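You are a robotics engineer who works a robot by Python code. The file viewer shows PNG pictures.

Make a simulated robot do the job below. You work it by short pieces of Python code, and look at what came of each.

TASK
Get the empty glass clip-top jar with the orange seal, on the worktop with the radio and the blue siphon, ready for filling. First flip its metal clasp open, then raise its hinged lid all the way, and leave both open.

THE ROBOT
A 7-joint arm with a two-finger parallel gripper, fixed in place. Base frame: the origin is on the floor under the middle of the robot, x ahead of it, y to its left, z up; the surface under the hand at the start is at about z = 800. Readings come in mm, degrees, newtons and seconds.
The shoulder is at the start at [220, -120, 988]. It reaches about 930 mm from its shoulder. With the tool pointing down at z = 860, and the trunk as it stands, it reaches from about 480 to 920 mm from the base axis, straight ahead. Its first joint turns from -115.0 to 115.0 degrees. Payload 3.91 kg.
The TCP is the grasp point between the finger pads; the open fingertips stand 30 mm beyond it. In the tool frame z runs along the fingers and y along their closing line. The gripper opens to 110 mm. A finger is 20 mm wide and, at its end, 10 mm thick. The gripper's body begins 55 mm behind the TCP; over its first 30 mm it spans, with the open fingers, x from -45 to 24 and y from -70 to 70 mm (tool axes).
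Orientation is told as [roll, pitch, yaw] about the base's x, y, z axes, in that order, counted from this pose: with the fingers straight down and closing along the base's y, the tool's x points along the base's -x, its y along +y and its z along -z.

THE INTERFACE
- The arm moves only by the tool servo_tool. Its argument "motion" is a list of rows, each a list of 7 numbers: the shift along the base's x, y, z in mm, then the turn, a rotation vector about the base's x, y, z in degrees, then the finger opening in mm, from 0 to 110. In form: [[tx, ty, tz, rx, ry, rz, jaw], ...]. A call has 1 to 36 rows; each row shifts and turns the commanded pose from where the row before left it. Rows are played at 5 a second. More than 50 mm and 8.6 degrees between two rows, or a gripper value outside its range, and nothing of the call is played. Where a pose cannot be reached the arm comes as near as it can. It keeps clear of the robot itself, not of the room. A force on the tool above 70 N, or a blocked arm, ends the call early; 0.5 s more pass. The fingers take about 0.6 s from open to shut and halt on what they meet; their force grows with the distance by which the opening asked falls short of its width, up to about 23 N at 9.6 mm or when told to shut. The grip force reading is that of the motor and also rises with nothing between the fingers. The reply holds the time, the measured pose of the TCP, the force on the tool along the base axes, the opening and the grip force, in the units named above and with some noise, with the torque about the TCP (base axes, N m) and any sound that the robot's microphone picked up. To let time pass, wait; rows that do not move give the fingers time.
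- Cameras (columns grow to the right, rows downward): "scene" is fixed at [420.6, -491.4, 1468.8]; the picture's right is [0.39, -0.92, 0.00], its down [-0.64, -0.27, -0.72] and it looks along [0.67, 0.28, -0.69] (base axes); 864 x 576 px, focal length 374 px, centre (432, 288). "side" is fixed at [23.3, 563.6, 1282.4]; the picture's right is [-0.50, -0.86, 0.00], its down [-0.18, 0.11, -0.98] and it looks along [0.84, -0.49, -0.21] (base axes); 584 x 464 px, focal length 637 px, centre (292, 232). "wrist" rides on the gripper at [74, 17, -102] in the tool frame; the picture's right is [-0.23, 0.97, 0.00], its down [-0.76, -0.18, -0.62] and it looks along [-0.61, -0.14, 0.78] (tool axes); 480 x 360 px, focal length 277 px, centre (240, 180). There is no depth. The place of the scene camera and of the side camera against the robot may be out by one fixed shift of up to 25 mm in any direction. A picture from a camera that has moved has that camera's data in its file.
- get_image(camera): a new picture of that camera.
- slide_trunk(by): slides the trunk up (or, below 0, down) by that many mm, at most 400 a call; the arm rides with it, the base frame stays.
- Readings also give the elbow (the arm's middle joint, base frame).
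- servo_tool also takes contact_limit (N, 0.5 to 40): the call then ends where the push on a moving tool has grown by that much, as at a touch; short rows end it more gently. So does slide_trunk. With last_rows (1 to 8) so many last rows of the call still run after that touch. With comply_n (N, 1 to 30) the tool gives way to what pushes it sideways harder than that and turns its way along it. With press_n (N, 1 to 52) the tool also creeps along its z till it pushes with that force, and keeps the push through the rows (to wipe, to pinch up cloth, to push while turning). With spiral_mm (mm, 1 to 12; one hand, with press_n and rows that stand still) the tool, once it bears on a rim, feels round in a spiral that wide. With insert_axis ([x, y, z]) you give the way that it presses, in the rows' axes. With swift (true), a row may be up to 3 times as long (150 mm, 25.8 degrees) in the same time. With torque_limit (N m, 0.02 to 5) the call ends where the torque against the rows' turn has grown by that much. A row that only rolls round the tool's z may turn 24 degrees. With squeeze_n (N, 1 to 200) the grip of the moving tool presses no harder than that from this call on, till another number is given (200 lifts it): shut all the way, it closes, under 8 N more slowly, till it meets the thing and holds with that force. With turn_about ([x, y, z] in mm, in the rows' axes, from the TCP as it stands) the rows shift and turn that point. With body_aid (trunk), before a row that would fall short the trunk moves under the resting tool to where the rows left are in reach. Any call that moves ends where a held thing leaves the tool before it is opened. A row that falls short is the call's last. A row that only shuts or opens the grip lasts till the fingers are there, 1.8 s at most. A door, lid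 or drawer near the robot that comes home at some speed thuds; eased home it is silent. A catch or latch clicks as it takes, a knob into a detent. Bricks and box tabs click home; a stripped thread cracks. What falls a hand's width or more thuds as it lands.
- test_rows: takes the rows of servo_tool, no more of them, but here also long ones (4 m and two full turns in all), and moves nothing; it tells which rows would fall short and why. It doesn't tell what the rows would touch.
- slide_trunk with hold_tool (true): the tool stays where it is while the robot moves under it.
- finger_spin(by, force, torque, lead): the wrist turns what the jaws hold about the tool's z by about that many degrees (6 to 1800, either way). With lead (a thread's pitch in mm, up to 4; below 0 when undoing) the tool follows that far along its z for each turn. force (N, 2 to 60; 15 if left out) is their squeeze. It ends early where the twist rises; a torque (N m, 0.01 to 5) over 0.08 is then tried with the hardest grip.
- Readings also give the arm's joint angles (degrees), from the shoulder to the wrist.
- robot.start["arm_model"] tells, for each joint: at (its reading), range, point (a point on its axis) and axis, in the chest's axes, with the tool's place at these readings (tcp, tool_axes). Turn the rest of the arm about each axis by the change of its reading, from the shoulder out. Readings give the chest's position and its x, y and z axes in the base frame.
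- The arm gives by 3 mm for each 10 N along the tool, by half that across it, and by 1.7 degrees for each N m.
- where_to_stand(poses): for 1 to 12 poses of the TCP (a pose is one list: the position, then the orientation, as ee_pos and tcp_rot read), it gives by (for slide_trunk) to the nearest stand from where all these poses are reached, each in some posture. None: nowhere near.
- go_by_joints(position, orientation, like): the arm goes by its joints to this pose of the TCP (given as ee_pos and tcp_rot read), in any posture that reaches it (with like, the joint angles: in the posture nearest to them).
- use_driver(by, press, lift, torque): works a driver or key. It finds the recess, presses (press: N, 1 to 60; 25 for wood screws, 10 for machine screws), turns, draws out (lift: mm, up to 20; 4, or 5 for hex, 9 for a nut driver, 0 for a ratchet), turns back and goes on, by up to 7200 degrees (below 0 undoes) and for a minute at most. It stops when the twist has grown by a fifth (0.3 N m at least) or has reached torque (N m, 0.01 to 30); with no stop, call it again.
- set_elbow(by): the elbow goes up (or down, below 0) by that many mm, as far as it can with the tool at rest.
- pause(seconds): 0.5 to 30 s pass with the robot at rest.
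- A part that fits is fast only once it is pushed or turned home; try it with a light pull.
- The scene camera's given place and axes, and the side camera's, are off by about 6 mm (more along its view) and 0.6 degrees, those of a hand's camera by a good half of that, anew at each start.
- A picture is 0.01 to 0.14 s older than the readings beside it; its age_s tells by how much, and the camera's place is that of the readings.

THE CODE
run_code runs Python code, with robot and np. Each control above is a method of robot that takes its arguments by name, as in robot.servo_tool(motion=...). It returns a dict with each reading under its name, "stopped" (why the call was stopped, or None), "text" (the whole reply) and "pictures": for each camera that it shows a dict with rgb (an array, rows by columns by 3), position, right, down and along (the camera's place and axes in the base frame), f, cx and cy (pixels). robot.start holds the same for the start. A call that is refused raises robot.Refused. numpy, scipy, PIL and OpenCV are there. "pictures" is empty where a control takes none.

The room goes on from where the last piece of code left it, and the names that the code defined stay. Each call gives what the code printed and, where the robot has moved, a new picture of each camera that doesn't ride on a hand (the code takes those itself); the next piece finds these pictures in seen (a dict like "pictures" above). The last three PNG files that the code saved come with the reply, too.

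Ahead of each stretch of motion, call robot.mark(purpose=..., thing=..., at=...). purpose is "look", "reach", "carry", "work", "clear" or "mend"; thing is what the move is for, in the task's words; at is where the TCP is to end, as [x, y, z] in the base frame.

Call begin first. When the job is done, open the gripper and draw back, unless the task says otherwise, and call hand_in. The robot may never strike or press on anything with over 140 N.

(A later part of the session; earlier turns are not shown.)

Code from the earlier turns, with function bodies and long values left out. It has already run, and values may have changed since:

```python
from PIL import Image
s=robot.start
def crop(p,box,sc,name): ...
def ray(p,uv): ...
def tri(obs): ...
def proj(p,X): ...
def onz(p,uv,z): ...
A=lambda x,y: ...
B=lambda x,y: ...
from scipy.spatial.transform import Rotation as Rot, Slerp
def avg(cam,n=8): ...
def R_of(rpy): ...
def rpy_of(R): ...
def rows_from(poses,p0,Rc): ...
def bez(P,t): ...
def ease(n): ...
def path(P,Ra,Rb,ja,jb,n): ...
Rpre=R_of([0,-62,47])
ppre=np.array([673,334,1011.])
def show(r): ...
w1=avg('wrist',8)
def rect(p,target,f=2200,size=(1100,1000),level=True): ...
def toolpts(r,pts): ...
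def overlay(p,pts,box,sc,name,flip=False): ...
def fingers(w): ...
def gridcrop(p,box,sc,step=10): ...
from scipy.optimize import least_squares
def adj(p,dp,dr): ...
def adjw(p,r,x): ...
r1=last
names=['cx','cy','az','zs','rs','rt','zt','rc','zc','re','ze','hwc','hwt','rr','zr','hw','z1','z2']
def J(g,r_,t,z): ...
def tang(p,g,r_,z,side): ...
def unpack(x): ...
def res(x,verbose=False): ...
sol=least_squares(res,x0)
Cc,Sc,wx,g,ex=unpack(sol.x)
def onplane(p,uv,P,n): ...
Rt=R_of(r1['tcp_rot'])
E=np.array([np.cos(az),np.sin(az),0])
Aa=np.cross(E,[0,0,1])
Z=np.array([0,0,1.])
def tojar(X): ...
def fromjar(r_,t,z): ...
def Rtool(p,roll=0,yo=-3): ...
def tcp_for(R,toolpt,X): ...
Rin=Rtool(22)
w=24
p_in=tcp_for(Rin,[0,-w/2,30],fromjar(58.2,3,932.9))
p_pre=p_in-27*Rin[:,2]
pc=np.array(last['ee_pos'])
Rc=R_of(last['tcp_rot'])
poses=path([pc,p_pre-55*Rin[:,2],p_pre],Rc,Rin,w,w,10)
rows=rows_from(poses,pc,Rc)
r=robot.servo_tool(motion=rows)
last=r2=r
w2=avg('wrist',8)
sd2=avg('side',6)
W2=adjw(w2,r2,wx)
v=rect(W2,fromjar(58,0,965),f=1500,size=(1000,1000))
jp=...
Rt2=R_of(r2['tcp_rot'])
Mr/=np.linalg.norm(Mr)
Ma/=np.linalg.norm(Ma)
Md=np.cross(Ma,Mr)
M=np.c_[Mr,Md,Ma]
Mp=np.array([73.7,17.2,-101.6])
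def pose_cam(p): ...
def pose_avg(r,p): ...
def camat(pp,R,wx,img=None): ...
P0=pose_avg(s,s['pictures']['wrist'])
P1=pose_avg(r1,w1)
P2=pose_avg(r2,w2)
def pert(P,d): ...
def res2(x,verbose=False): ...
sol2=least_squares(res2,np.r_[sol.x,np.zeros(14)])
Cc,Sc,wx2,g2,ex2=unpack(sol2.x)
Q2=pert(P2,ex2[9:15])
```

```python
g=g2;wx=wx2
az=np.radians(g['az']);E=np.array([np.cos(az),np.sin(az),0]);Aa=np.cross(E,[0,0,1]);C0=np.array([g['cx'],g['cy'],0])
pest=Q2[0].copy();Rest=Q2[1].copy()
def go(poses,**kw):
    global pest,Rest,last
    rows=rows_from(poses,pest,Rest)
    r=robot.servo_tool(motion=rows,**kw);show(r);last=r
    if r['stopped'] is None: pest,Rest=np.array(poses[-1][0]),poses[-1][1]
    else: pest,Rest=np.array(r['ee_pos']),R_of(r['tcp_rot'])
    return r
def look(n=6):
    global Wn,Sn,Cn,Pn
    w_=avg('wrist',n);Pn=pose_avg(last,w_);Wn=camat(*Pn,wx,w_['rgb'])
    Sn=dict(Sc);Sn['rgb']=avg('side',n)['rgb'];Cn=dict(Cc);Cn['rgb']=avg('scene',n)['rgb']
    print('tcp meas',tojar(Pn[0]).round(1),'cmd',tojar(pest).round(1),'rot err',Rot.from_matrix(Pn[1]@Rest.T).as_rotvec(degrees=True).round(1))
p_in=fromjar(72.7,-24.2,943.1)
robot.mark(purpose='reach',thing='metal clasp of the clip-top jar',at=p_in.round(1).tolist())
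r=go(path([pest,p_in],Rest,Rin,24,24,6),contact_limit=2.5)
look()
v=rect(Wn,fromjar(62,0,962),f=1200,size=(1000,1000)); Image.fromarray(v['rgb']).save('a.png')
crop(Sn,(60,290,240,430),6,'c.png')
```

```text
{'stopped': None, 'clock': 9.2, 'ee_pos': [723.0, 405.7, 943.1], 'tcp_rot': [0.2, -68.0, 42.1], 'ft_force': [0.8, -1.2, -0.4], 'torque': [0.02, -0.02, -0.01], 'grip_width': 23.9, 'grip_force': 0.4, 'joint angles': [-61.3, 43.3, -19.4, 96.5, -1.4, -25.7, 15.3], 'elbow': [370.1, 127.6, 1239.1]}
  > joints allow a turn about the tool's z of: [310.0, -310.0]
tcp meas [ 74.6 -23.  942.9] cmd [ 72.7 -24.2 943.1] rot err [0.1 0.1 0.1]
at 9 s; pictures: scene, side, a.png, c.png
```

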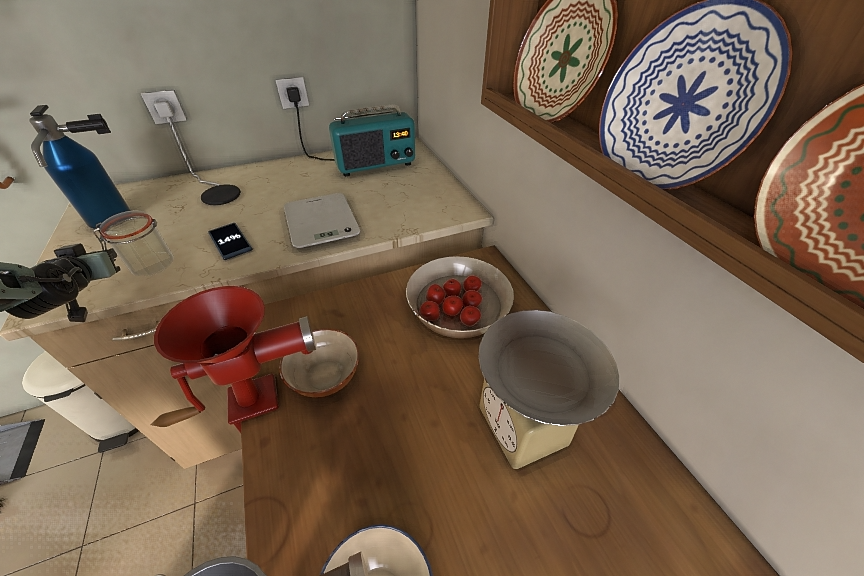

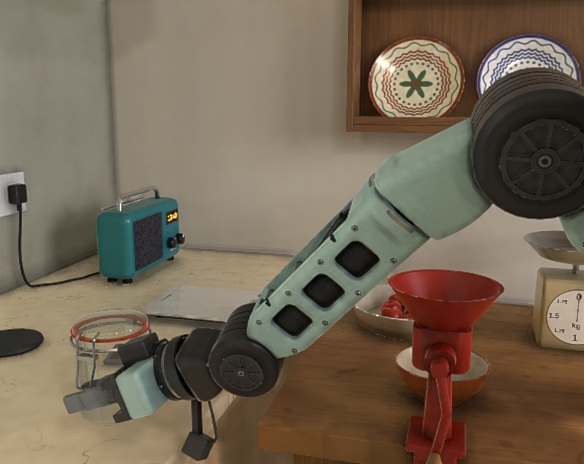

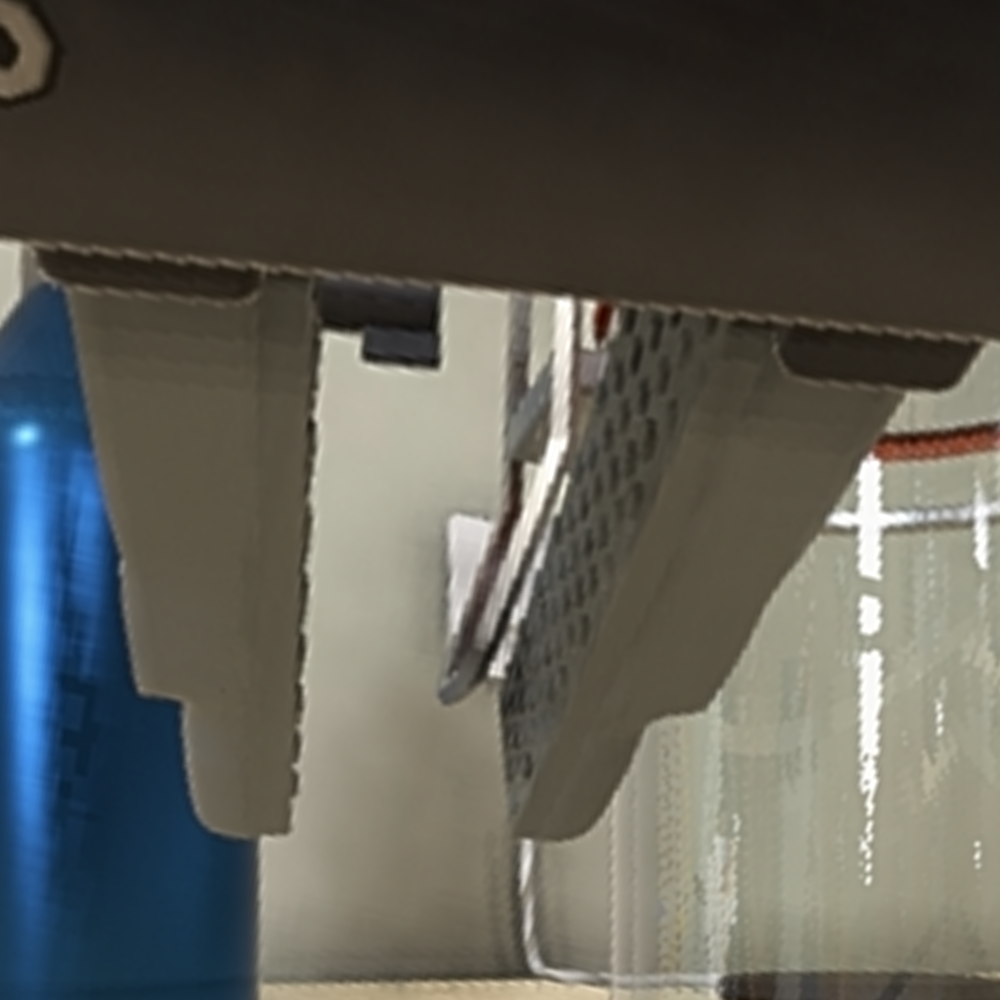

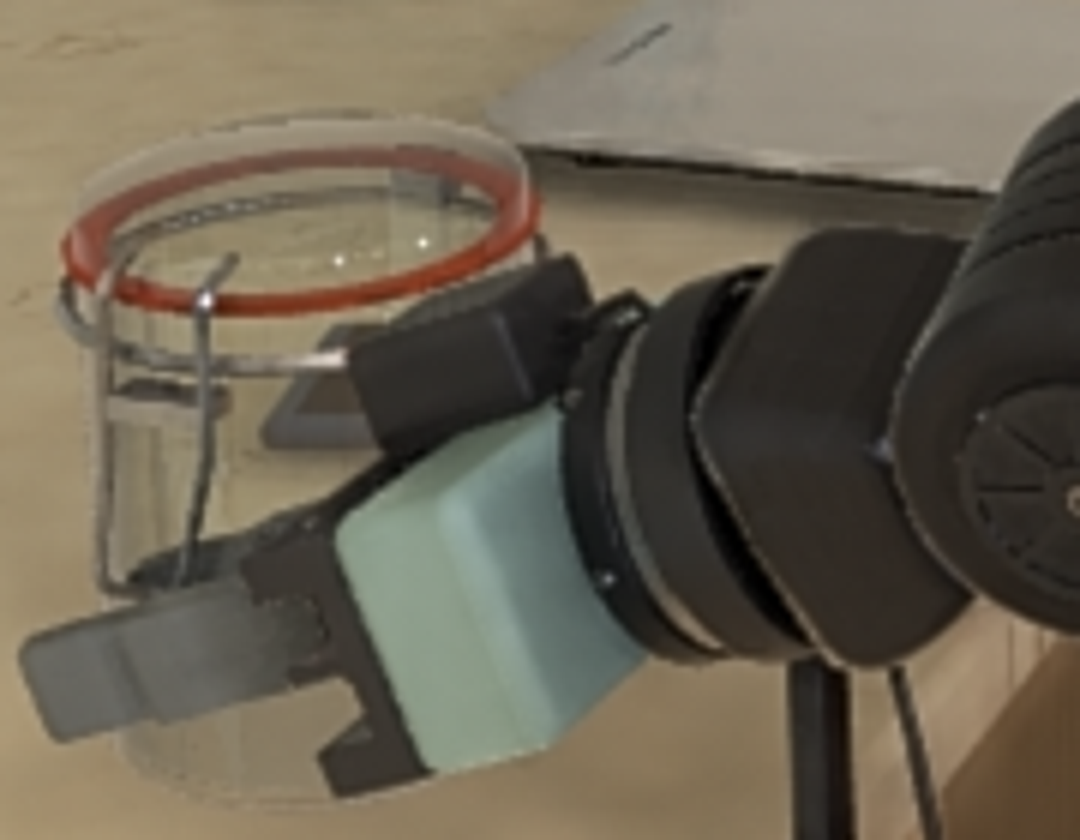

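```python
def rotabout(P,ang,p,R):
    Q=Rot.from_rotvec(Aa*ang,degrees=True).as_matrix(); return P+Q@(p-P),Q@R
piv=fromjar(55.4,0,997.3)
p_a,R_a=pest.copy(),Rest.copy()
poses=[(*rotabout(piv,14*t,p_a+Z*2*t,R_a),24) for t in np.arange(1,7)/6]
robot.mark(purpose='work',thing='metal clasp of the clip-top jar',at=poses[-1][0].round(1).tolist())
r=go(poses,contact_limit=6)
look()
v=rect(Wn,fromjar(68,0,962),f=1200,size=(1000,1000)); Image.fromarray(v['rgb']).save('a.png')
crop(Sn,(40,290,220,430),6,'c.png')
crop(Cn,(70,180,200,290),7,'b.png')
```

```text
{'stopped': None, 'clock': 11.1, 'ee_pos': [714.5, 411.7, 950.4], 'tcp_rot': [33.2, -63.4, 12.0], 'ft_force': [0.0, -0.8, 0.0], 'torque': [0.03, 0.02, 0.0], 'grip_width': 24.0, 'grip_force': 0.0, 'joint angles': [-52.2, 41.2, -7.6, 96.5, -7.6, -25.8, 26.1], 'elbow': [395.2, 96.5, 1251.4]}
  > joints allow a turn about the tool's z of: [300.0, -330.0]
tcp meas [ 85.5 -23.9 950. ] cmd [ 84.8 -24.2 950.8] rot err [0.2 0.2 0.2]
at 11 s; pictures: scene, side, a.png, c.png, b.png
```

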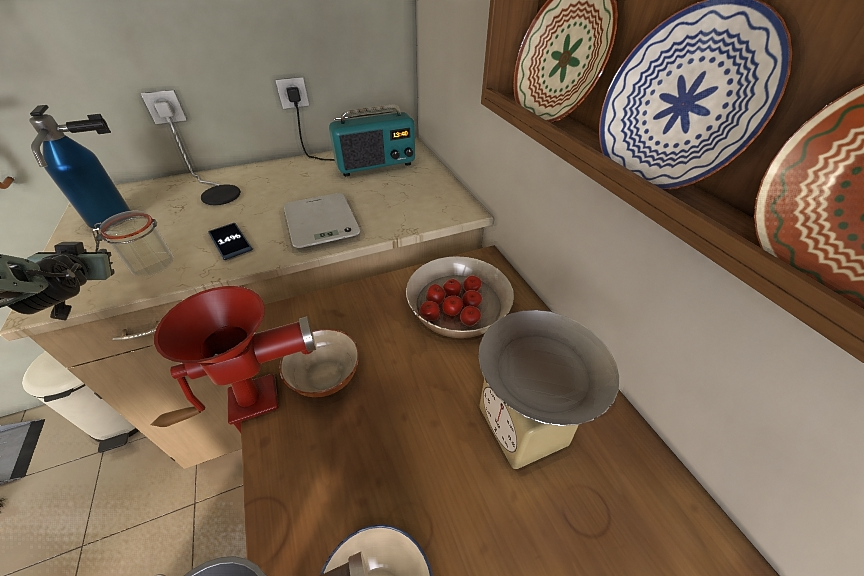

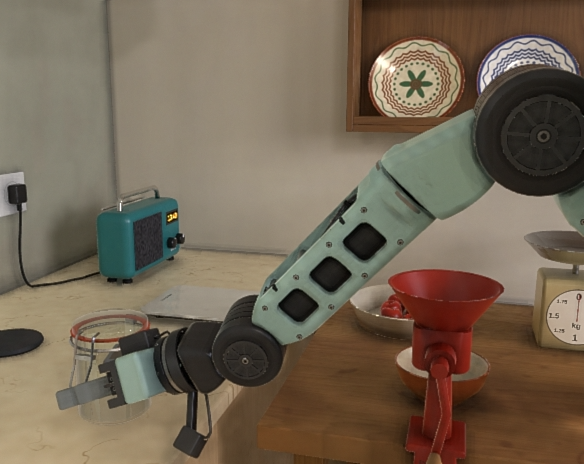

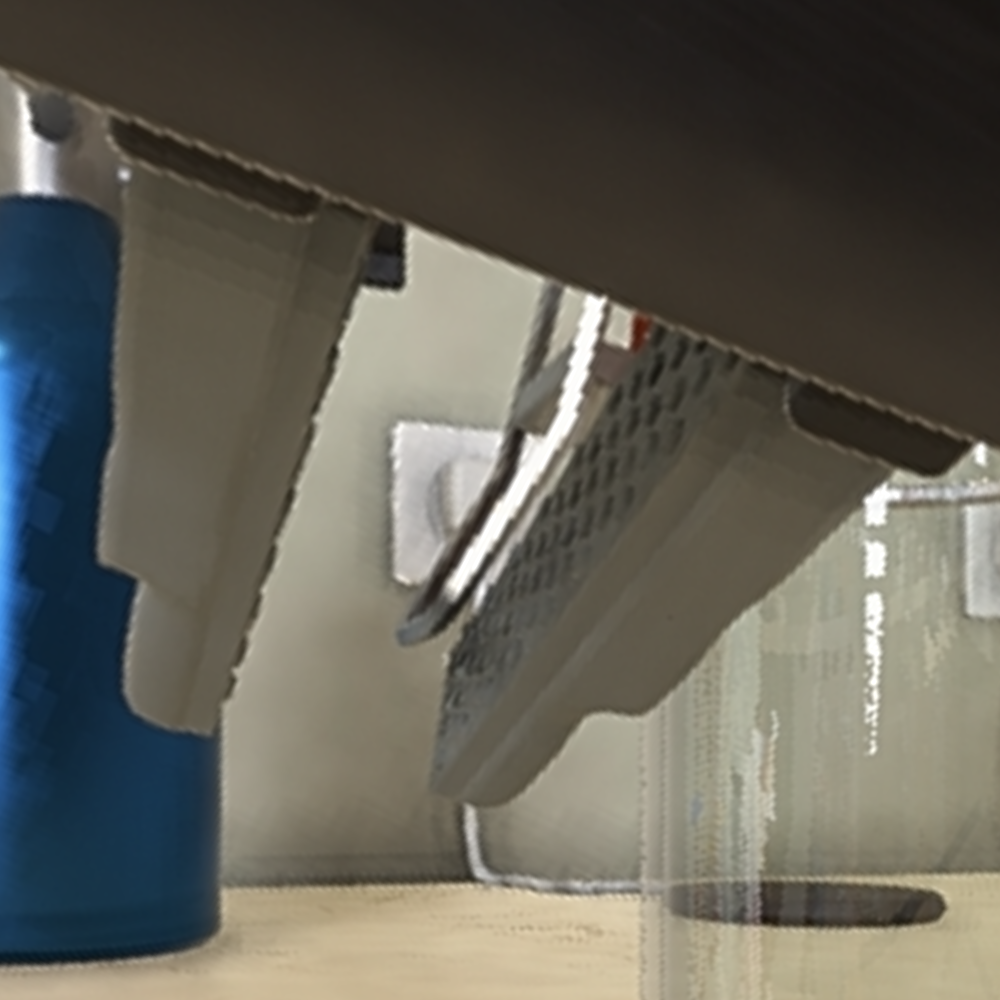

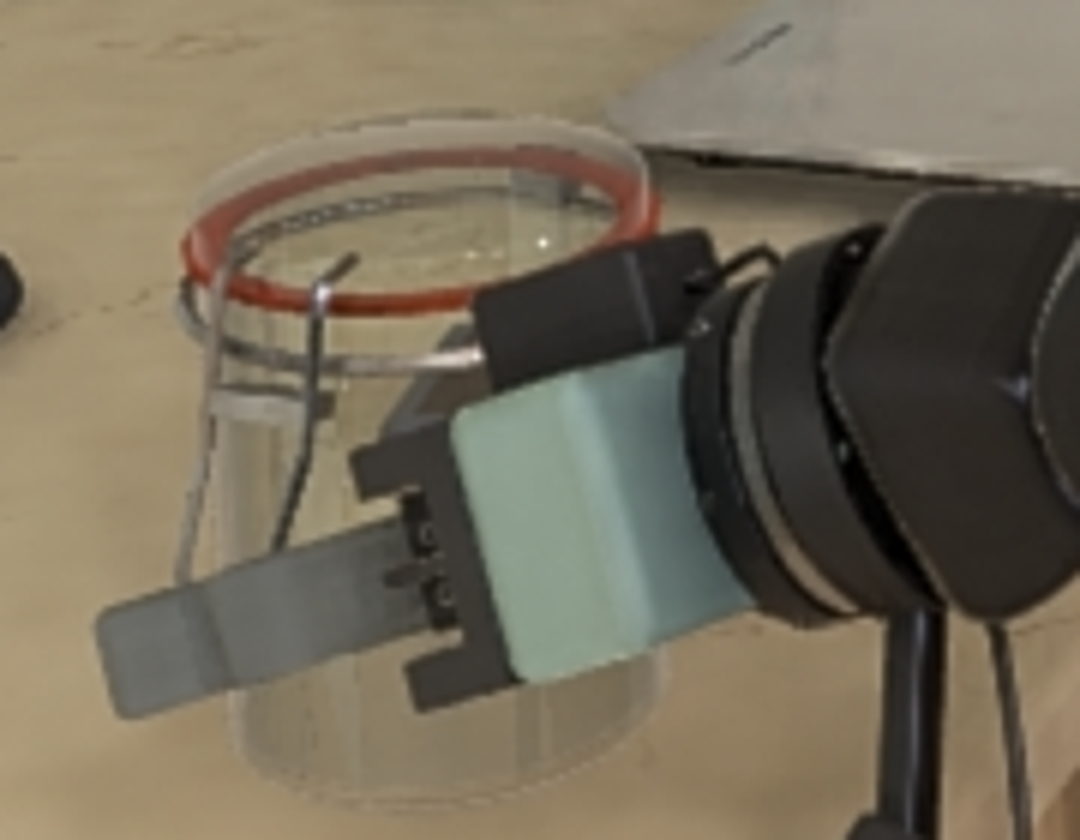

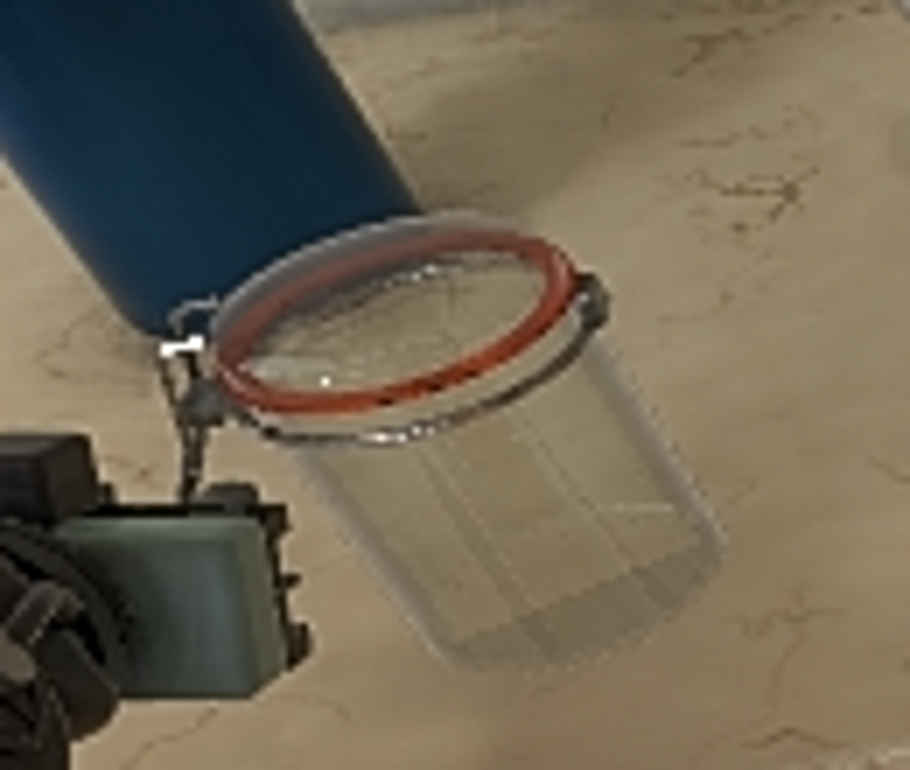

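```python
PIV=np.array([43.6,1001.5]);HIN=np.array([-51.,988.])
def rot2(v,a): a=np.radians(a);c,s_=np.cos(a),np.sin(a);v=np.asarray(v,float);return np.array([c*v[0]-s_*v[1],s_*v[0]+c*v[1]])
def clasp2(v,th,lam): return HIN+rot2(PIV+rot2(v,th)-HIN,lam)
TIP=np.array([21.9,-61.7]);Dt=np.array([np.sin(np.radians(22)),-np.cos(np.radians(22))]);Nt=np.array([-Dt[1],Dt[0]])
def pose_for(th,lam,s_,lag,p,yo,z0,w,off=0):
    q=clasp2(TIP-s_*Dt-(1.5+off)*Nt,th,lam);R=Rtool(p,th+lam+22-lag,yo)
    return tcp_for(R,[-9.6,-(w/2+0.9),z0],fromjar(q[0],-9,q[1])),R,w
def f(x): 
    q=pose_for(x[0],0,x[1],x[0]+22-14,22,-3,x[2],24);return q[0]-pest
x=least_squares(f,[14,8,17]).x;print('theta,s,z0',x)
st0=np.array([x[0],0,x[1],x[0]+8,22,-3,x[2],24]);st1=np.array([60,0,14,30,10,0,9,24])
poses=[pose_for(*(st0+(st1-st0)*t)) for t in np.arange(1,13)/12]
for q in poses: print(tojar(q[0]).round(),'cam',tojar(q[0]+q[1]@[82,19,-112]).round(),'back',tojar(q[0]+q[1]@[-10,-27,3]).round())
print(robot.test_rows(motion=rows_from(poses,pest,Rest))['text'])
robot.mark(purpose='work',thing='metal clasp of the clip-top jar',at=poses[-1][0].round(1).tolist())
r=go(poses,contact_limit=6)
look()
def claspline(th,lam):
    L=[]
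    for v,hw_ in (((0,0),11.2),((11.8,-4.2),11.2),((12,-37),11.2),(TIP,8.4)):
        q=clasp2(v,th,lam);L+=[fromjar(q[0],-hw_,q[1]),fromjar(q[0],hw_,q[1])]
    return np.array(L)
v=rect(Wn,fromjar(80,0,990),f=1000,size=(1000,1000)); overlay(v,claspline(60,0),(0,0,1000,1000),1,'a.png')
overlay(Sn,claspline(60,0),(20,270,220,430),5.5,'c.png')
overlay(Cn,claspline(60,0),(50,180,200,290),7,'b.png')
```

```text
theta,s,z0 [10.58851572  8.62309551 13.26672877]
[ 88. -24. 954.] cam [ 123. -157.  926.] back [ 60. -19. 953.]
[ 91. -24. 957.] cam [ 128. -156.  929.] back [ 63. -18. 955.]
[ 94. -23. 960.] cam [ 133. -155.  932.] back [ 66. -18. 957.]
[ 97. -23. 963.] cam [ 137. -154.  935.] back [ 69. -18. 959.]
[ 99. -22. 967.] cam [ 142. -153.  939.] back [ 71. -17. 961.]
[101. -22. 971.] cam [ 146. -152.  943.] back [ 74. -17. 963.]
[103. -22. 975.] cam [ 150. -151.  947.] back [ 76. -17. 966.]
[105. -21. 979.] cam [ 154. -149.  951.] back [ 78. -16. 968.]
[106. -21. 983.] cam [ 158. -148.  956.] back [ 80. -16. 971.]
[107. -20. 987.] cam [ 162. -147.  961.] back [ 82. -16. 974.]
[108. -20. 991.] cam [ 165. -145.  967.] back [ 83. -15. 977.]
[108. -20. 995.] cam [ 168. -144.  973.] back [ 84. -15. 980.]
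every row is in reach
{'stopped': None, 'clock': 14.1, 'ee_pos': [700.5, 431.1, 996.3], 'tcp_rot': [82.7, -37.3, -32.6], 'ft_force': [0.4, -0.8, -0.4], 'torque': [-0.01, 0.01, -0.01], 'grip_width': 24.0, 'grip_force': 0.1, 'joint angles': [-41.3, 41.5, 8.5, 98.5, -6.6, -43.6, 51.2], 'elbow': [427.3, 70.2, 1250.3]}
  > joints allow a turn about the tool's z of: [250.0, -350.0]
tcp meas [108.3 -20.6 996.3] cmd [108.1 -19.5 995.4] rot err [ 0.3 -0.1 -0.1]
at 14 s; pictures: scene, side, a.png, c.png, b.png
```

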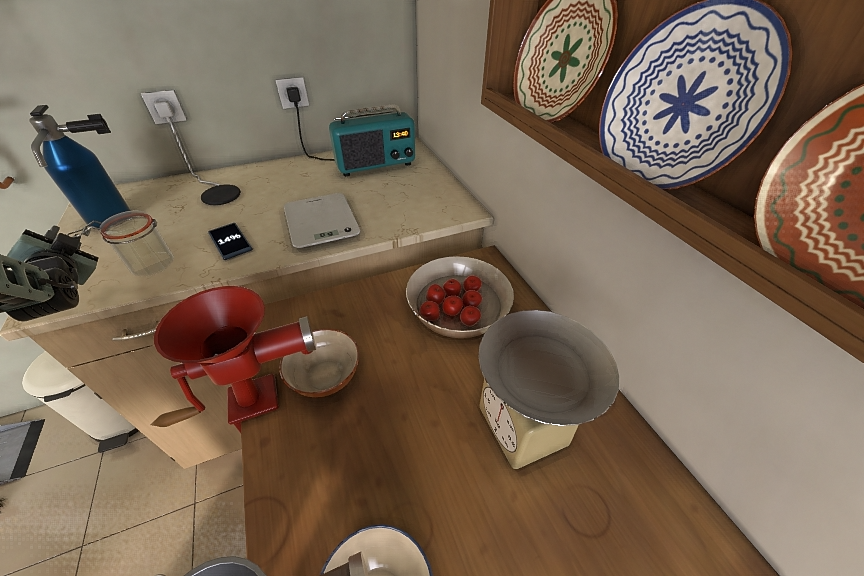

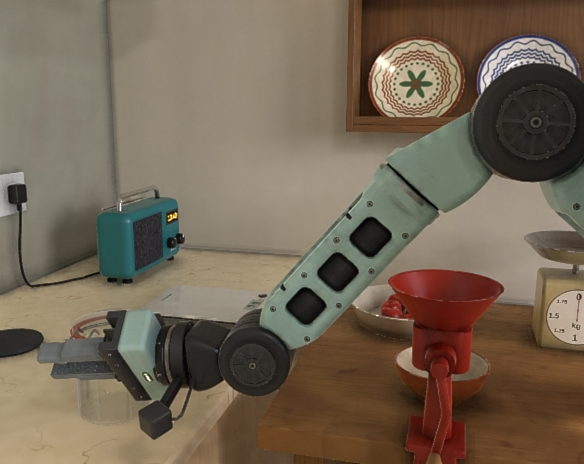

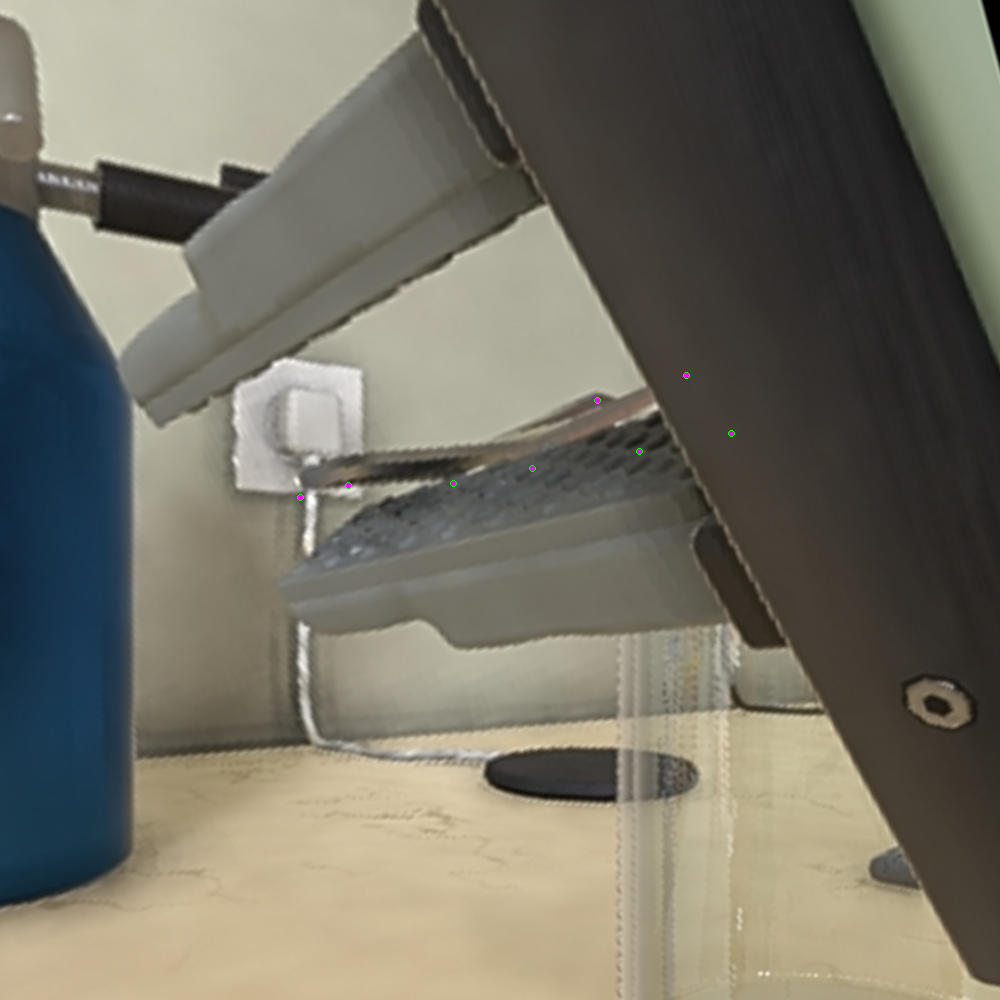

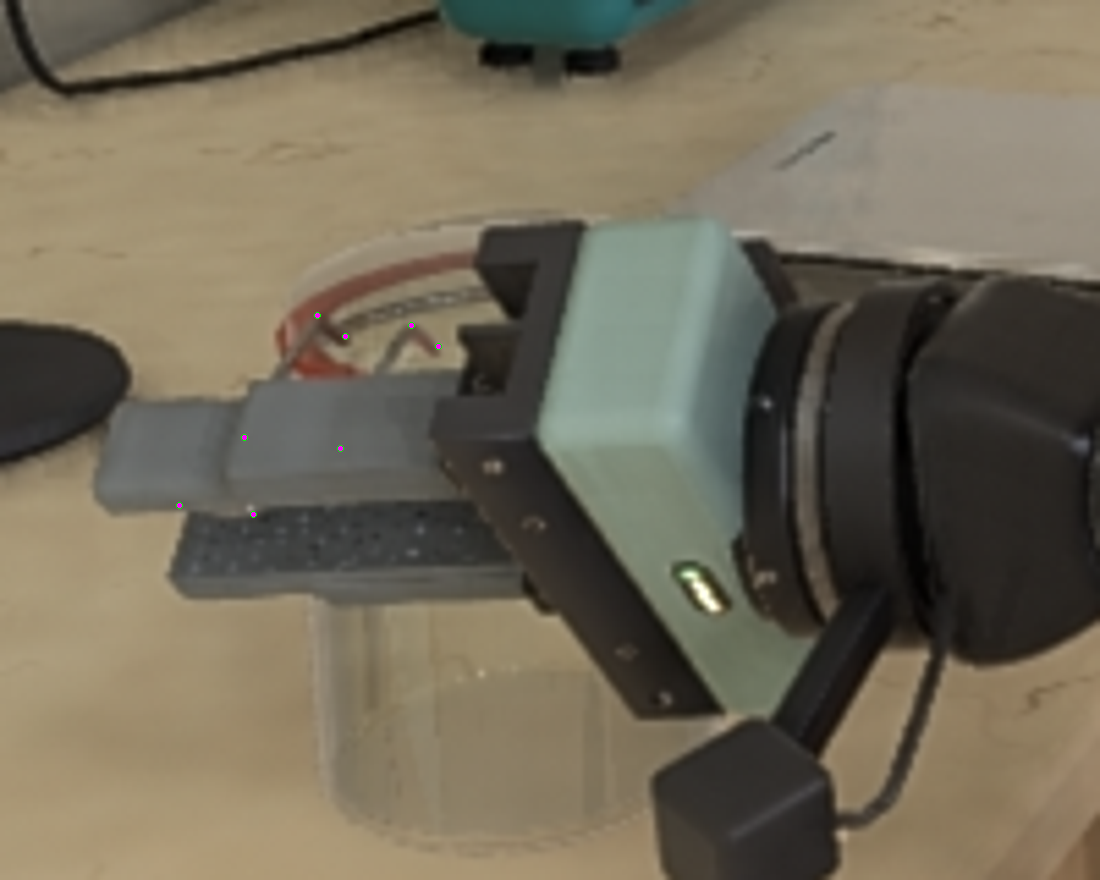

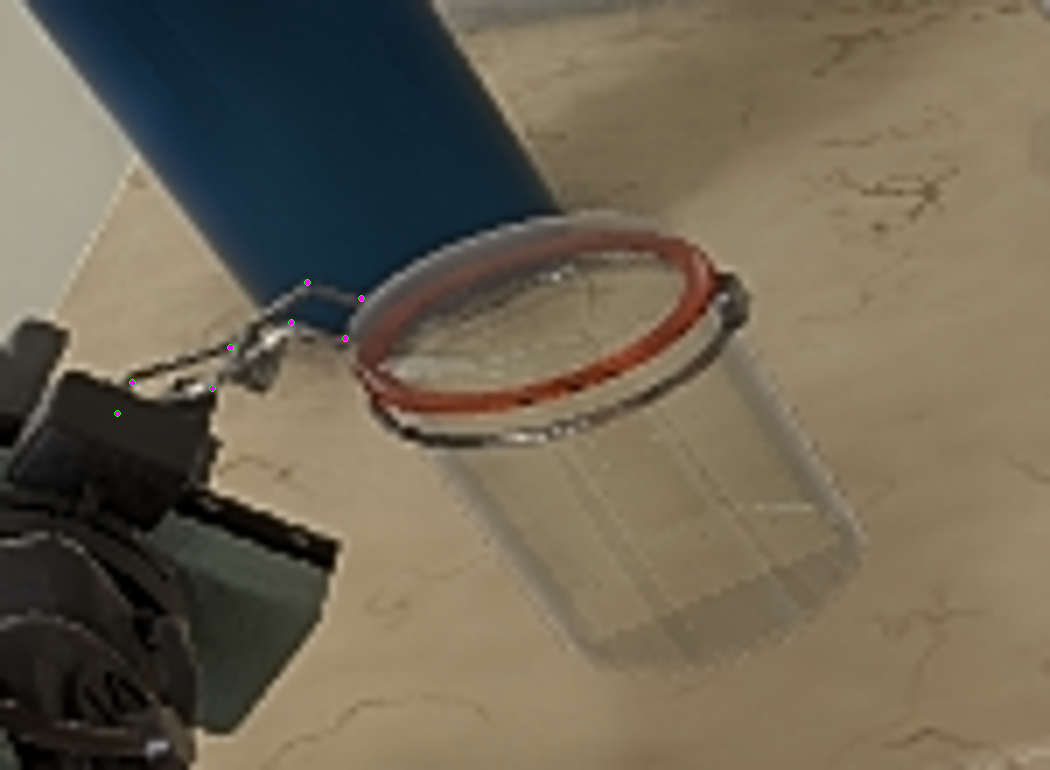

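```python
st0=st1.copy();st1=np.array([100,0,15,35,3,0,8,24])
poses=[pose_for(*(st0+(st1-st0)*t)) for t in np.arange(1,10)/9]
print(robot.test_rows(motion=rows_from(poses,pest,Rest))['text'])
robot.mark(purpose='work',thing='metal clasp of the clip-top jar',at=poses[-1][0].round(1).tolist())
r=go(poses,contact_limit=6)
look()
def lidring(lam,rad=48,z=991,n=16):
    L=[]
    for a_ in np.arange(n)*2*np.pi/n:
        q=HIN+rot2(np.array([rad*np.cos(a_),z])-HIN,lam);L.append(fromjar(q[0],rad*np.sin(a_),q[1]))
    return np.array(L)
def views(th,lam,sb=(20,250,220,430),cb=(40,160,200,290)):
    pts=np.r_[claspline(th,lam),lidring(lam)]
    overlay(Wn,pts,(0,0,480,360),2.5,'a.png',True)
    overlay(Sn,pts,sb,5,'c.png'); overlay(Cn,pts,cb,7,'b.png')
views(100,0)
```

```text
every row is in reach
{'stopped': None, 'clock': 16.4, 'ee_pos': [711.7, 426.4, 1035.4], 'tcp_rot': [89.9, -2.8, -42.1], 'ft_force': [-0.2, 1.6, -0.2], 'torque': [-0.03, -0.03, -0.03], 'grip_width': 23.6, 'grip_force': 0.2, 'joint angles': [-34.0, 40.9, 20.1, 98.0, 2.0, -47.4, 72.9], 'elbow': [445.7, 47.6, 1254.5]}
  > joints allow a turn about the tool's z of: [220.0, -360.0]
tcp meas [  97.5  -16.4 1035. ] cmd [  98.5  -17.5 1037. ] rot err [ 0.2  0.2 -0.2]
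at 16 s; pictures: scene, side, a.png, c.png, b.png
```

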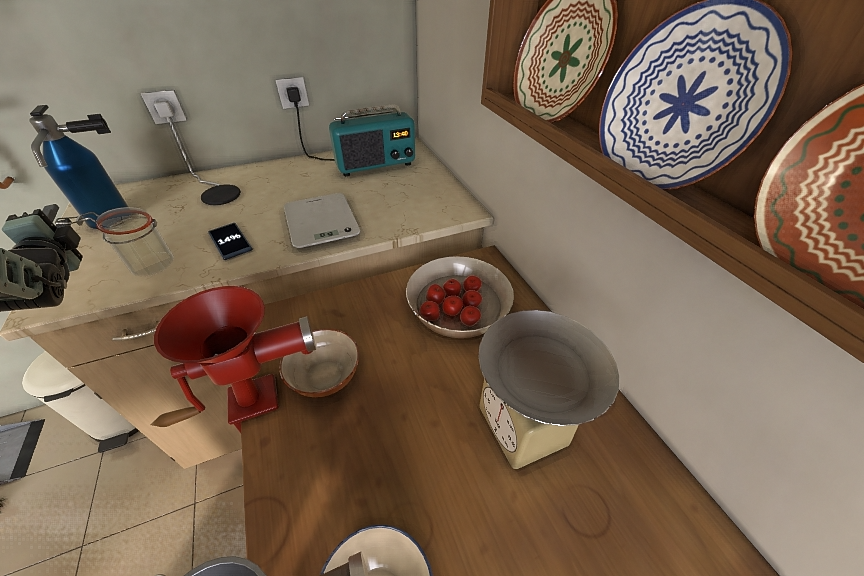

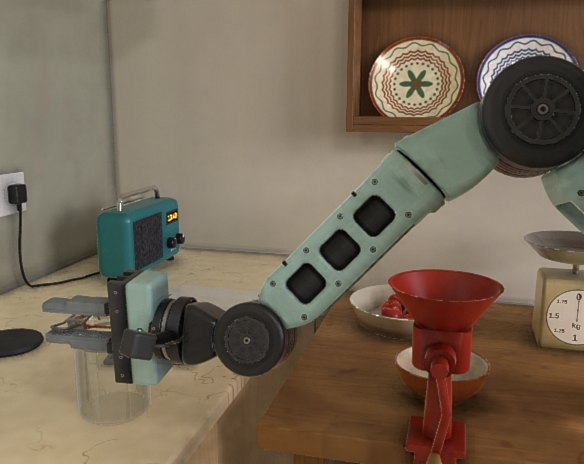

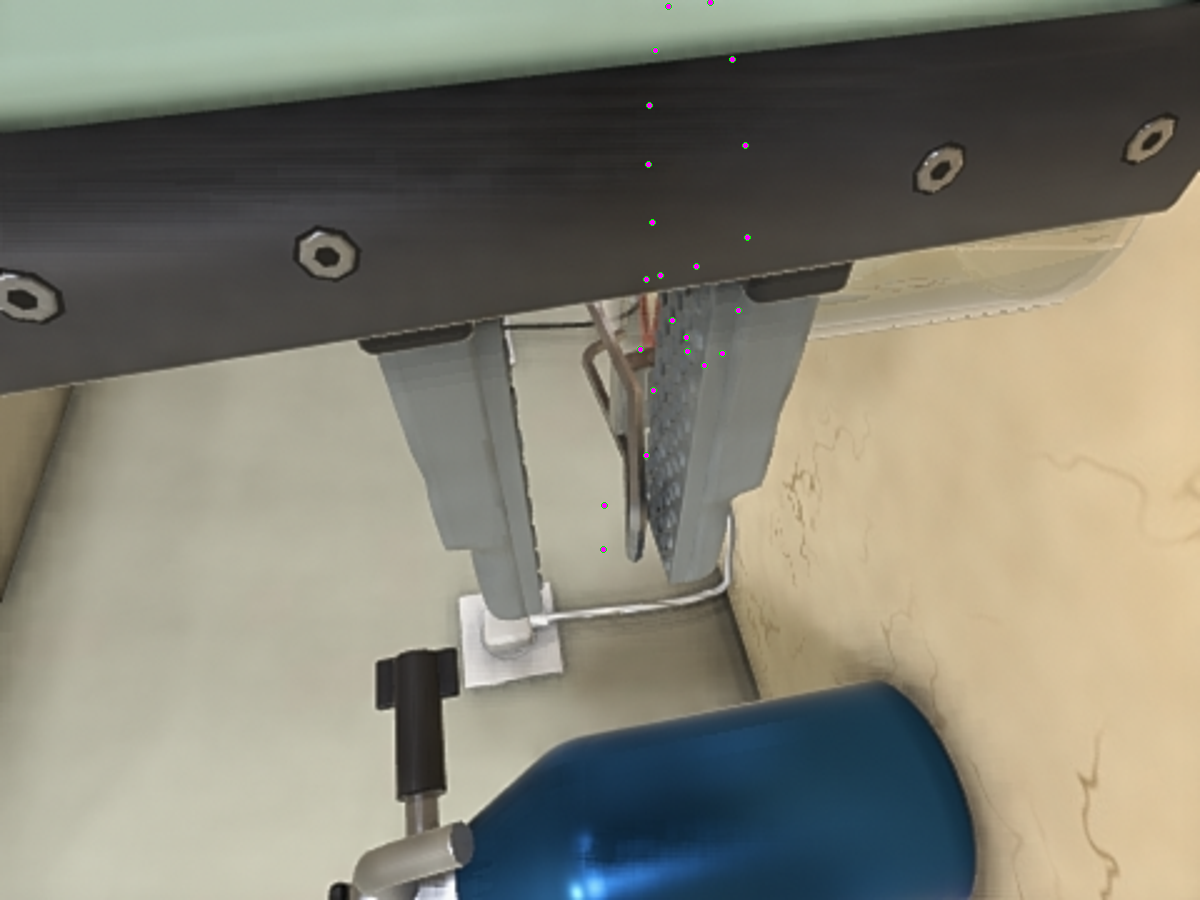

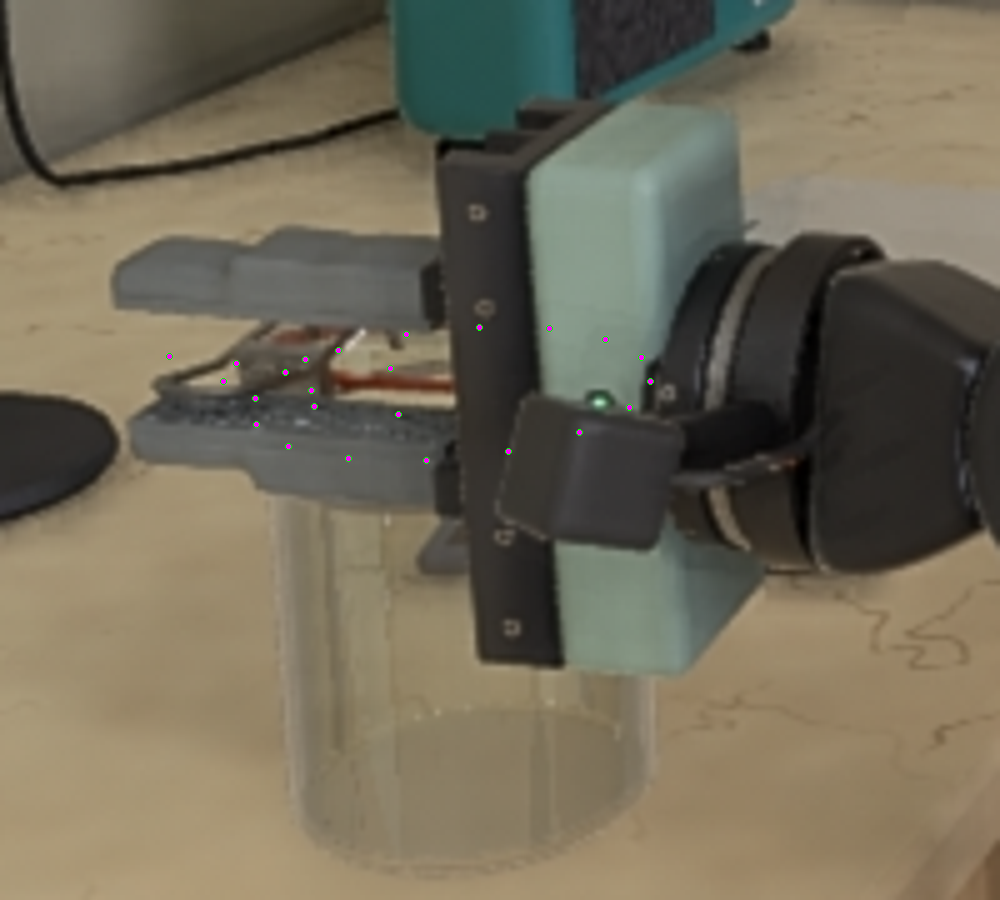

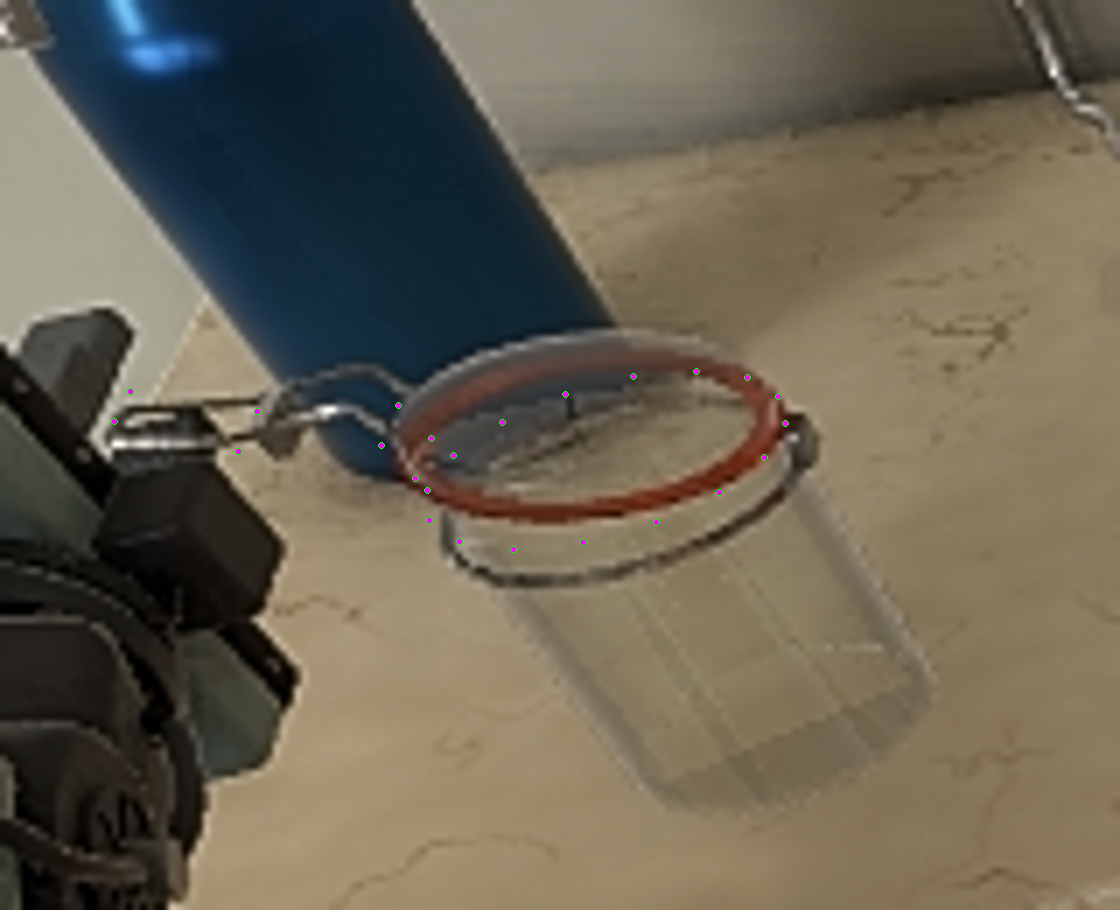

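```python
def fitang(obs,x0=(70,10),verbose=True):
    def rs(x):
        L=claspline(x[0],x[1]);return np.concatenate([(proj(p,L[i])-uv)*wt for p,i,uv,wt in obs])
    so=least_squares(rs,x0);print('theta,lid',so.x.round(1),'res',so.fun.round(1));return so.x
x=fitang([(Wn,7,(226,138.5),1),(Wn,3,(244.8,219.2),1),(Wn,4,(225.6,204.8),.5),(Cn,3,(93.1,212.6),1),(Cn,2,(89.3,218.6),1),(Sn,7,(51.4,327.4),1)])
views(*x)
print(robot.pause(seconds=0.5)['text']) if False else None
```

```text
theta,lid [71.2  9.4] res [ 0.3 -3.7  0.6 -2.3 -0.7 -1.3 -0.6 -0.3  0.7 -0.7  0.6 -0.1]
at 16 s; pictures: a.png, c.png, b.png
```

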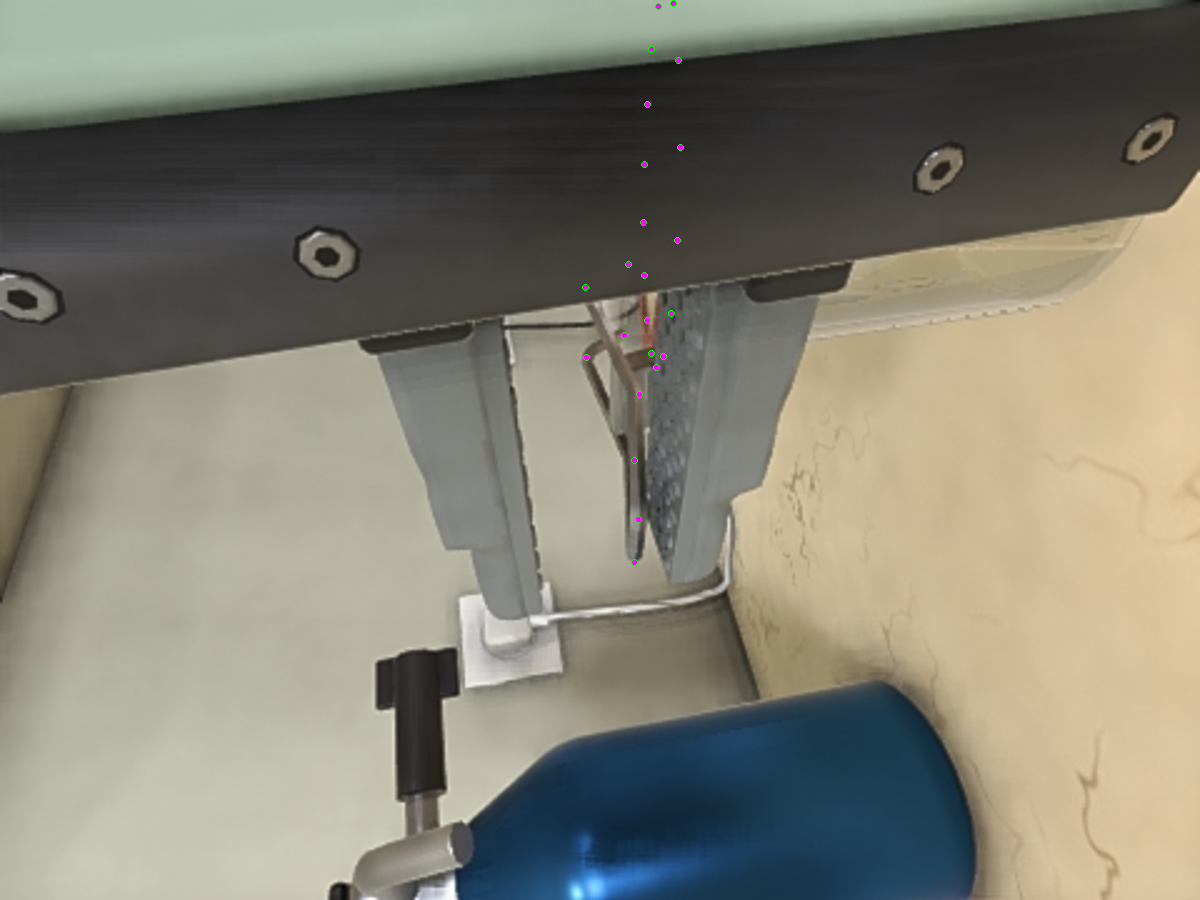

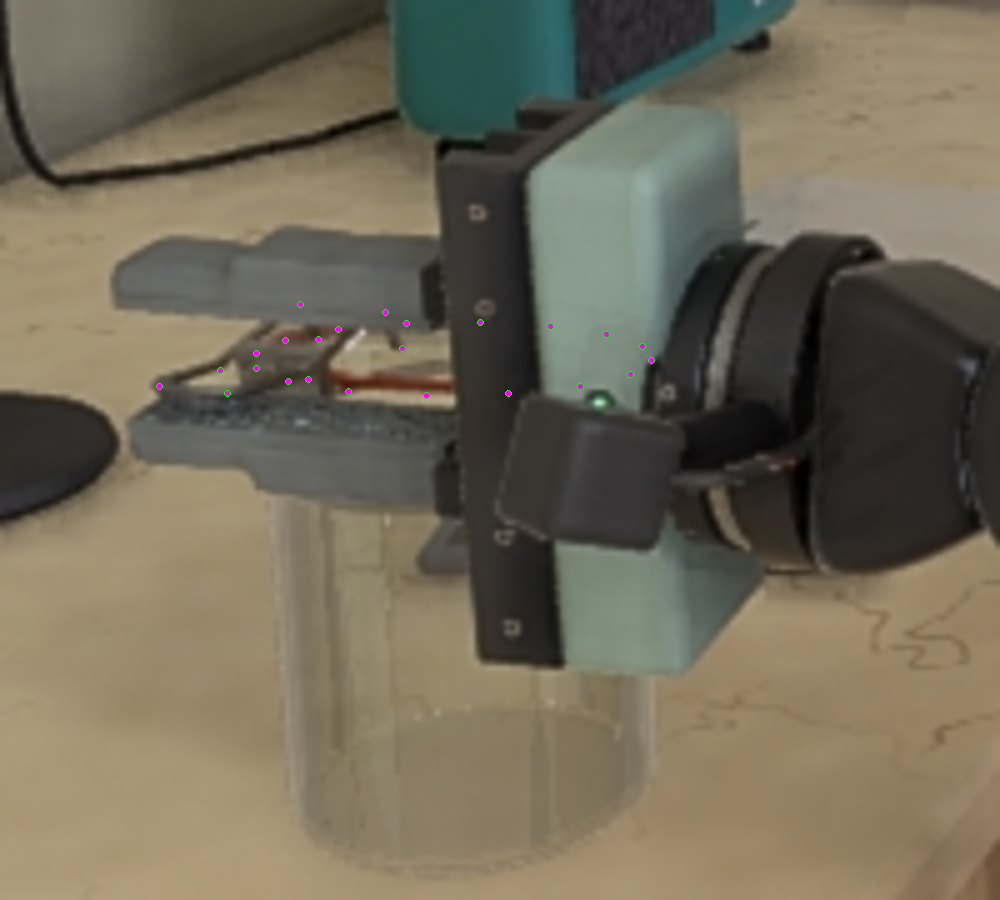

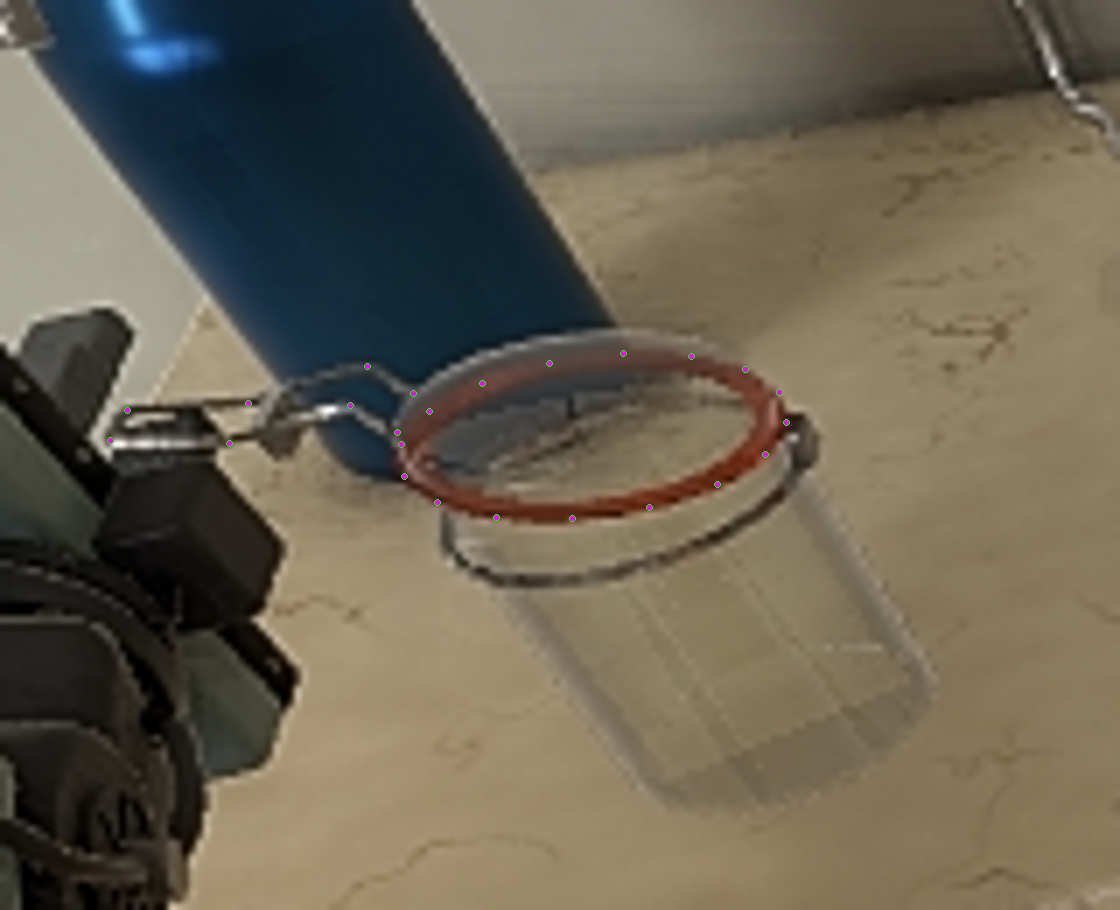

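```python
th,lam=x
tipw=clasp2(TIP,th,lam);print('tail tip in tool',((fromjar(tipw[0],0,tipw[1])-pest)@Rest).round(1))
def pinch_pose(th,lam,lead,w,s_=9,p=0,z0=17,yoff=0):
    q=clasp2(TIP-s_*Dt,th,lam);R=Rtool(p,th+lam+22+lead,0)
    return tcp_for(R,[0,yoff,z0],fromjar(q[0],0,q[1])),R,w
pf,Rf,_=pinch_pose(th,lam,8,1)
jw=[20,16,12,8,4,1,1,1]
poses=[]
sl=Slerp([0,1],Rot.from_matrix([Rest,Rf]))
for j in jw:
    t=(24-j)/23; poses.append((pest+(pf-pest)*t,sl(t).as_matrix(),j))
print(tojar(pest),tojar(pf))
robot.mark(purpose='work',thing='metal clasp of the clip-top jar',at=pf.round(1).tolist())
r=go(poses)
look()
views(th,lam)
```

```text
tail tip in tool [ 5.6 -8.3 17.8]
[  98.4646258   -17.49146146 1036.96301804] [  95.7760322   -17.         1026.37608653]
{'stopped': None, 'clock': 18.2, 'ee_pos': [711.1, 426.7, 1026.2], 'tcp_rot': [90.4, 20.0, -44.5], 'ft_force': [0.2, 0.8, 2.8], 'torque': [-0.23, -0.35, 0.09], 'grip_width': 4.7, 'grip_force': 22.8, 'joint angles': [-30.9, 43.2, 26.0, 98.0, 6.1, -50.3, 88.4], 'elbow': [458.3, 40.6, 1242.0]}
  > mean force: [-0.24, 0.82, 3.15]
  > joints allow a turn about the tool's z of: [190.0, -360.0]
tcp meas [  98.1  -16.3 1026.3] cmd [  95.8  -17.  1026.4] rot err [-0.2 -0.8  0.2]
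at 18 s; pictures: scene, side, a.png, c.png, b.png
```

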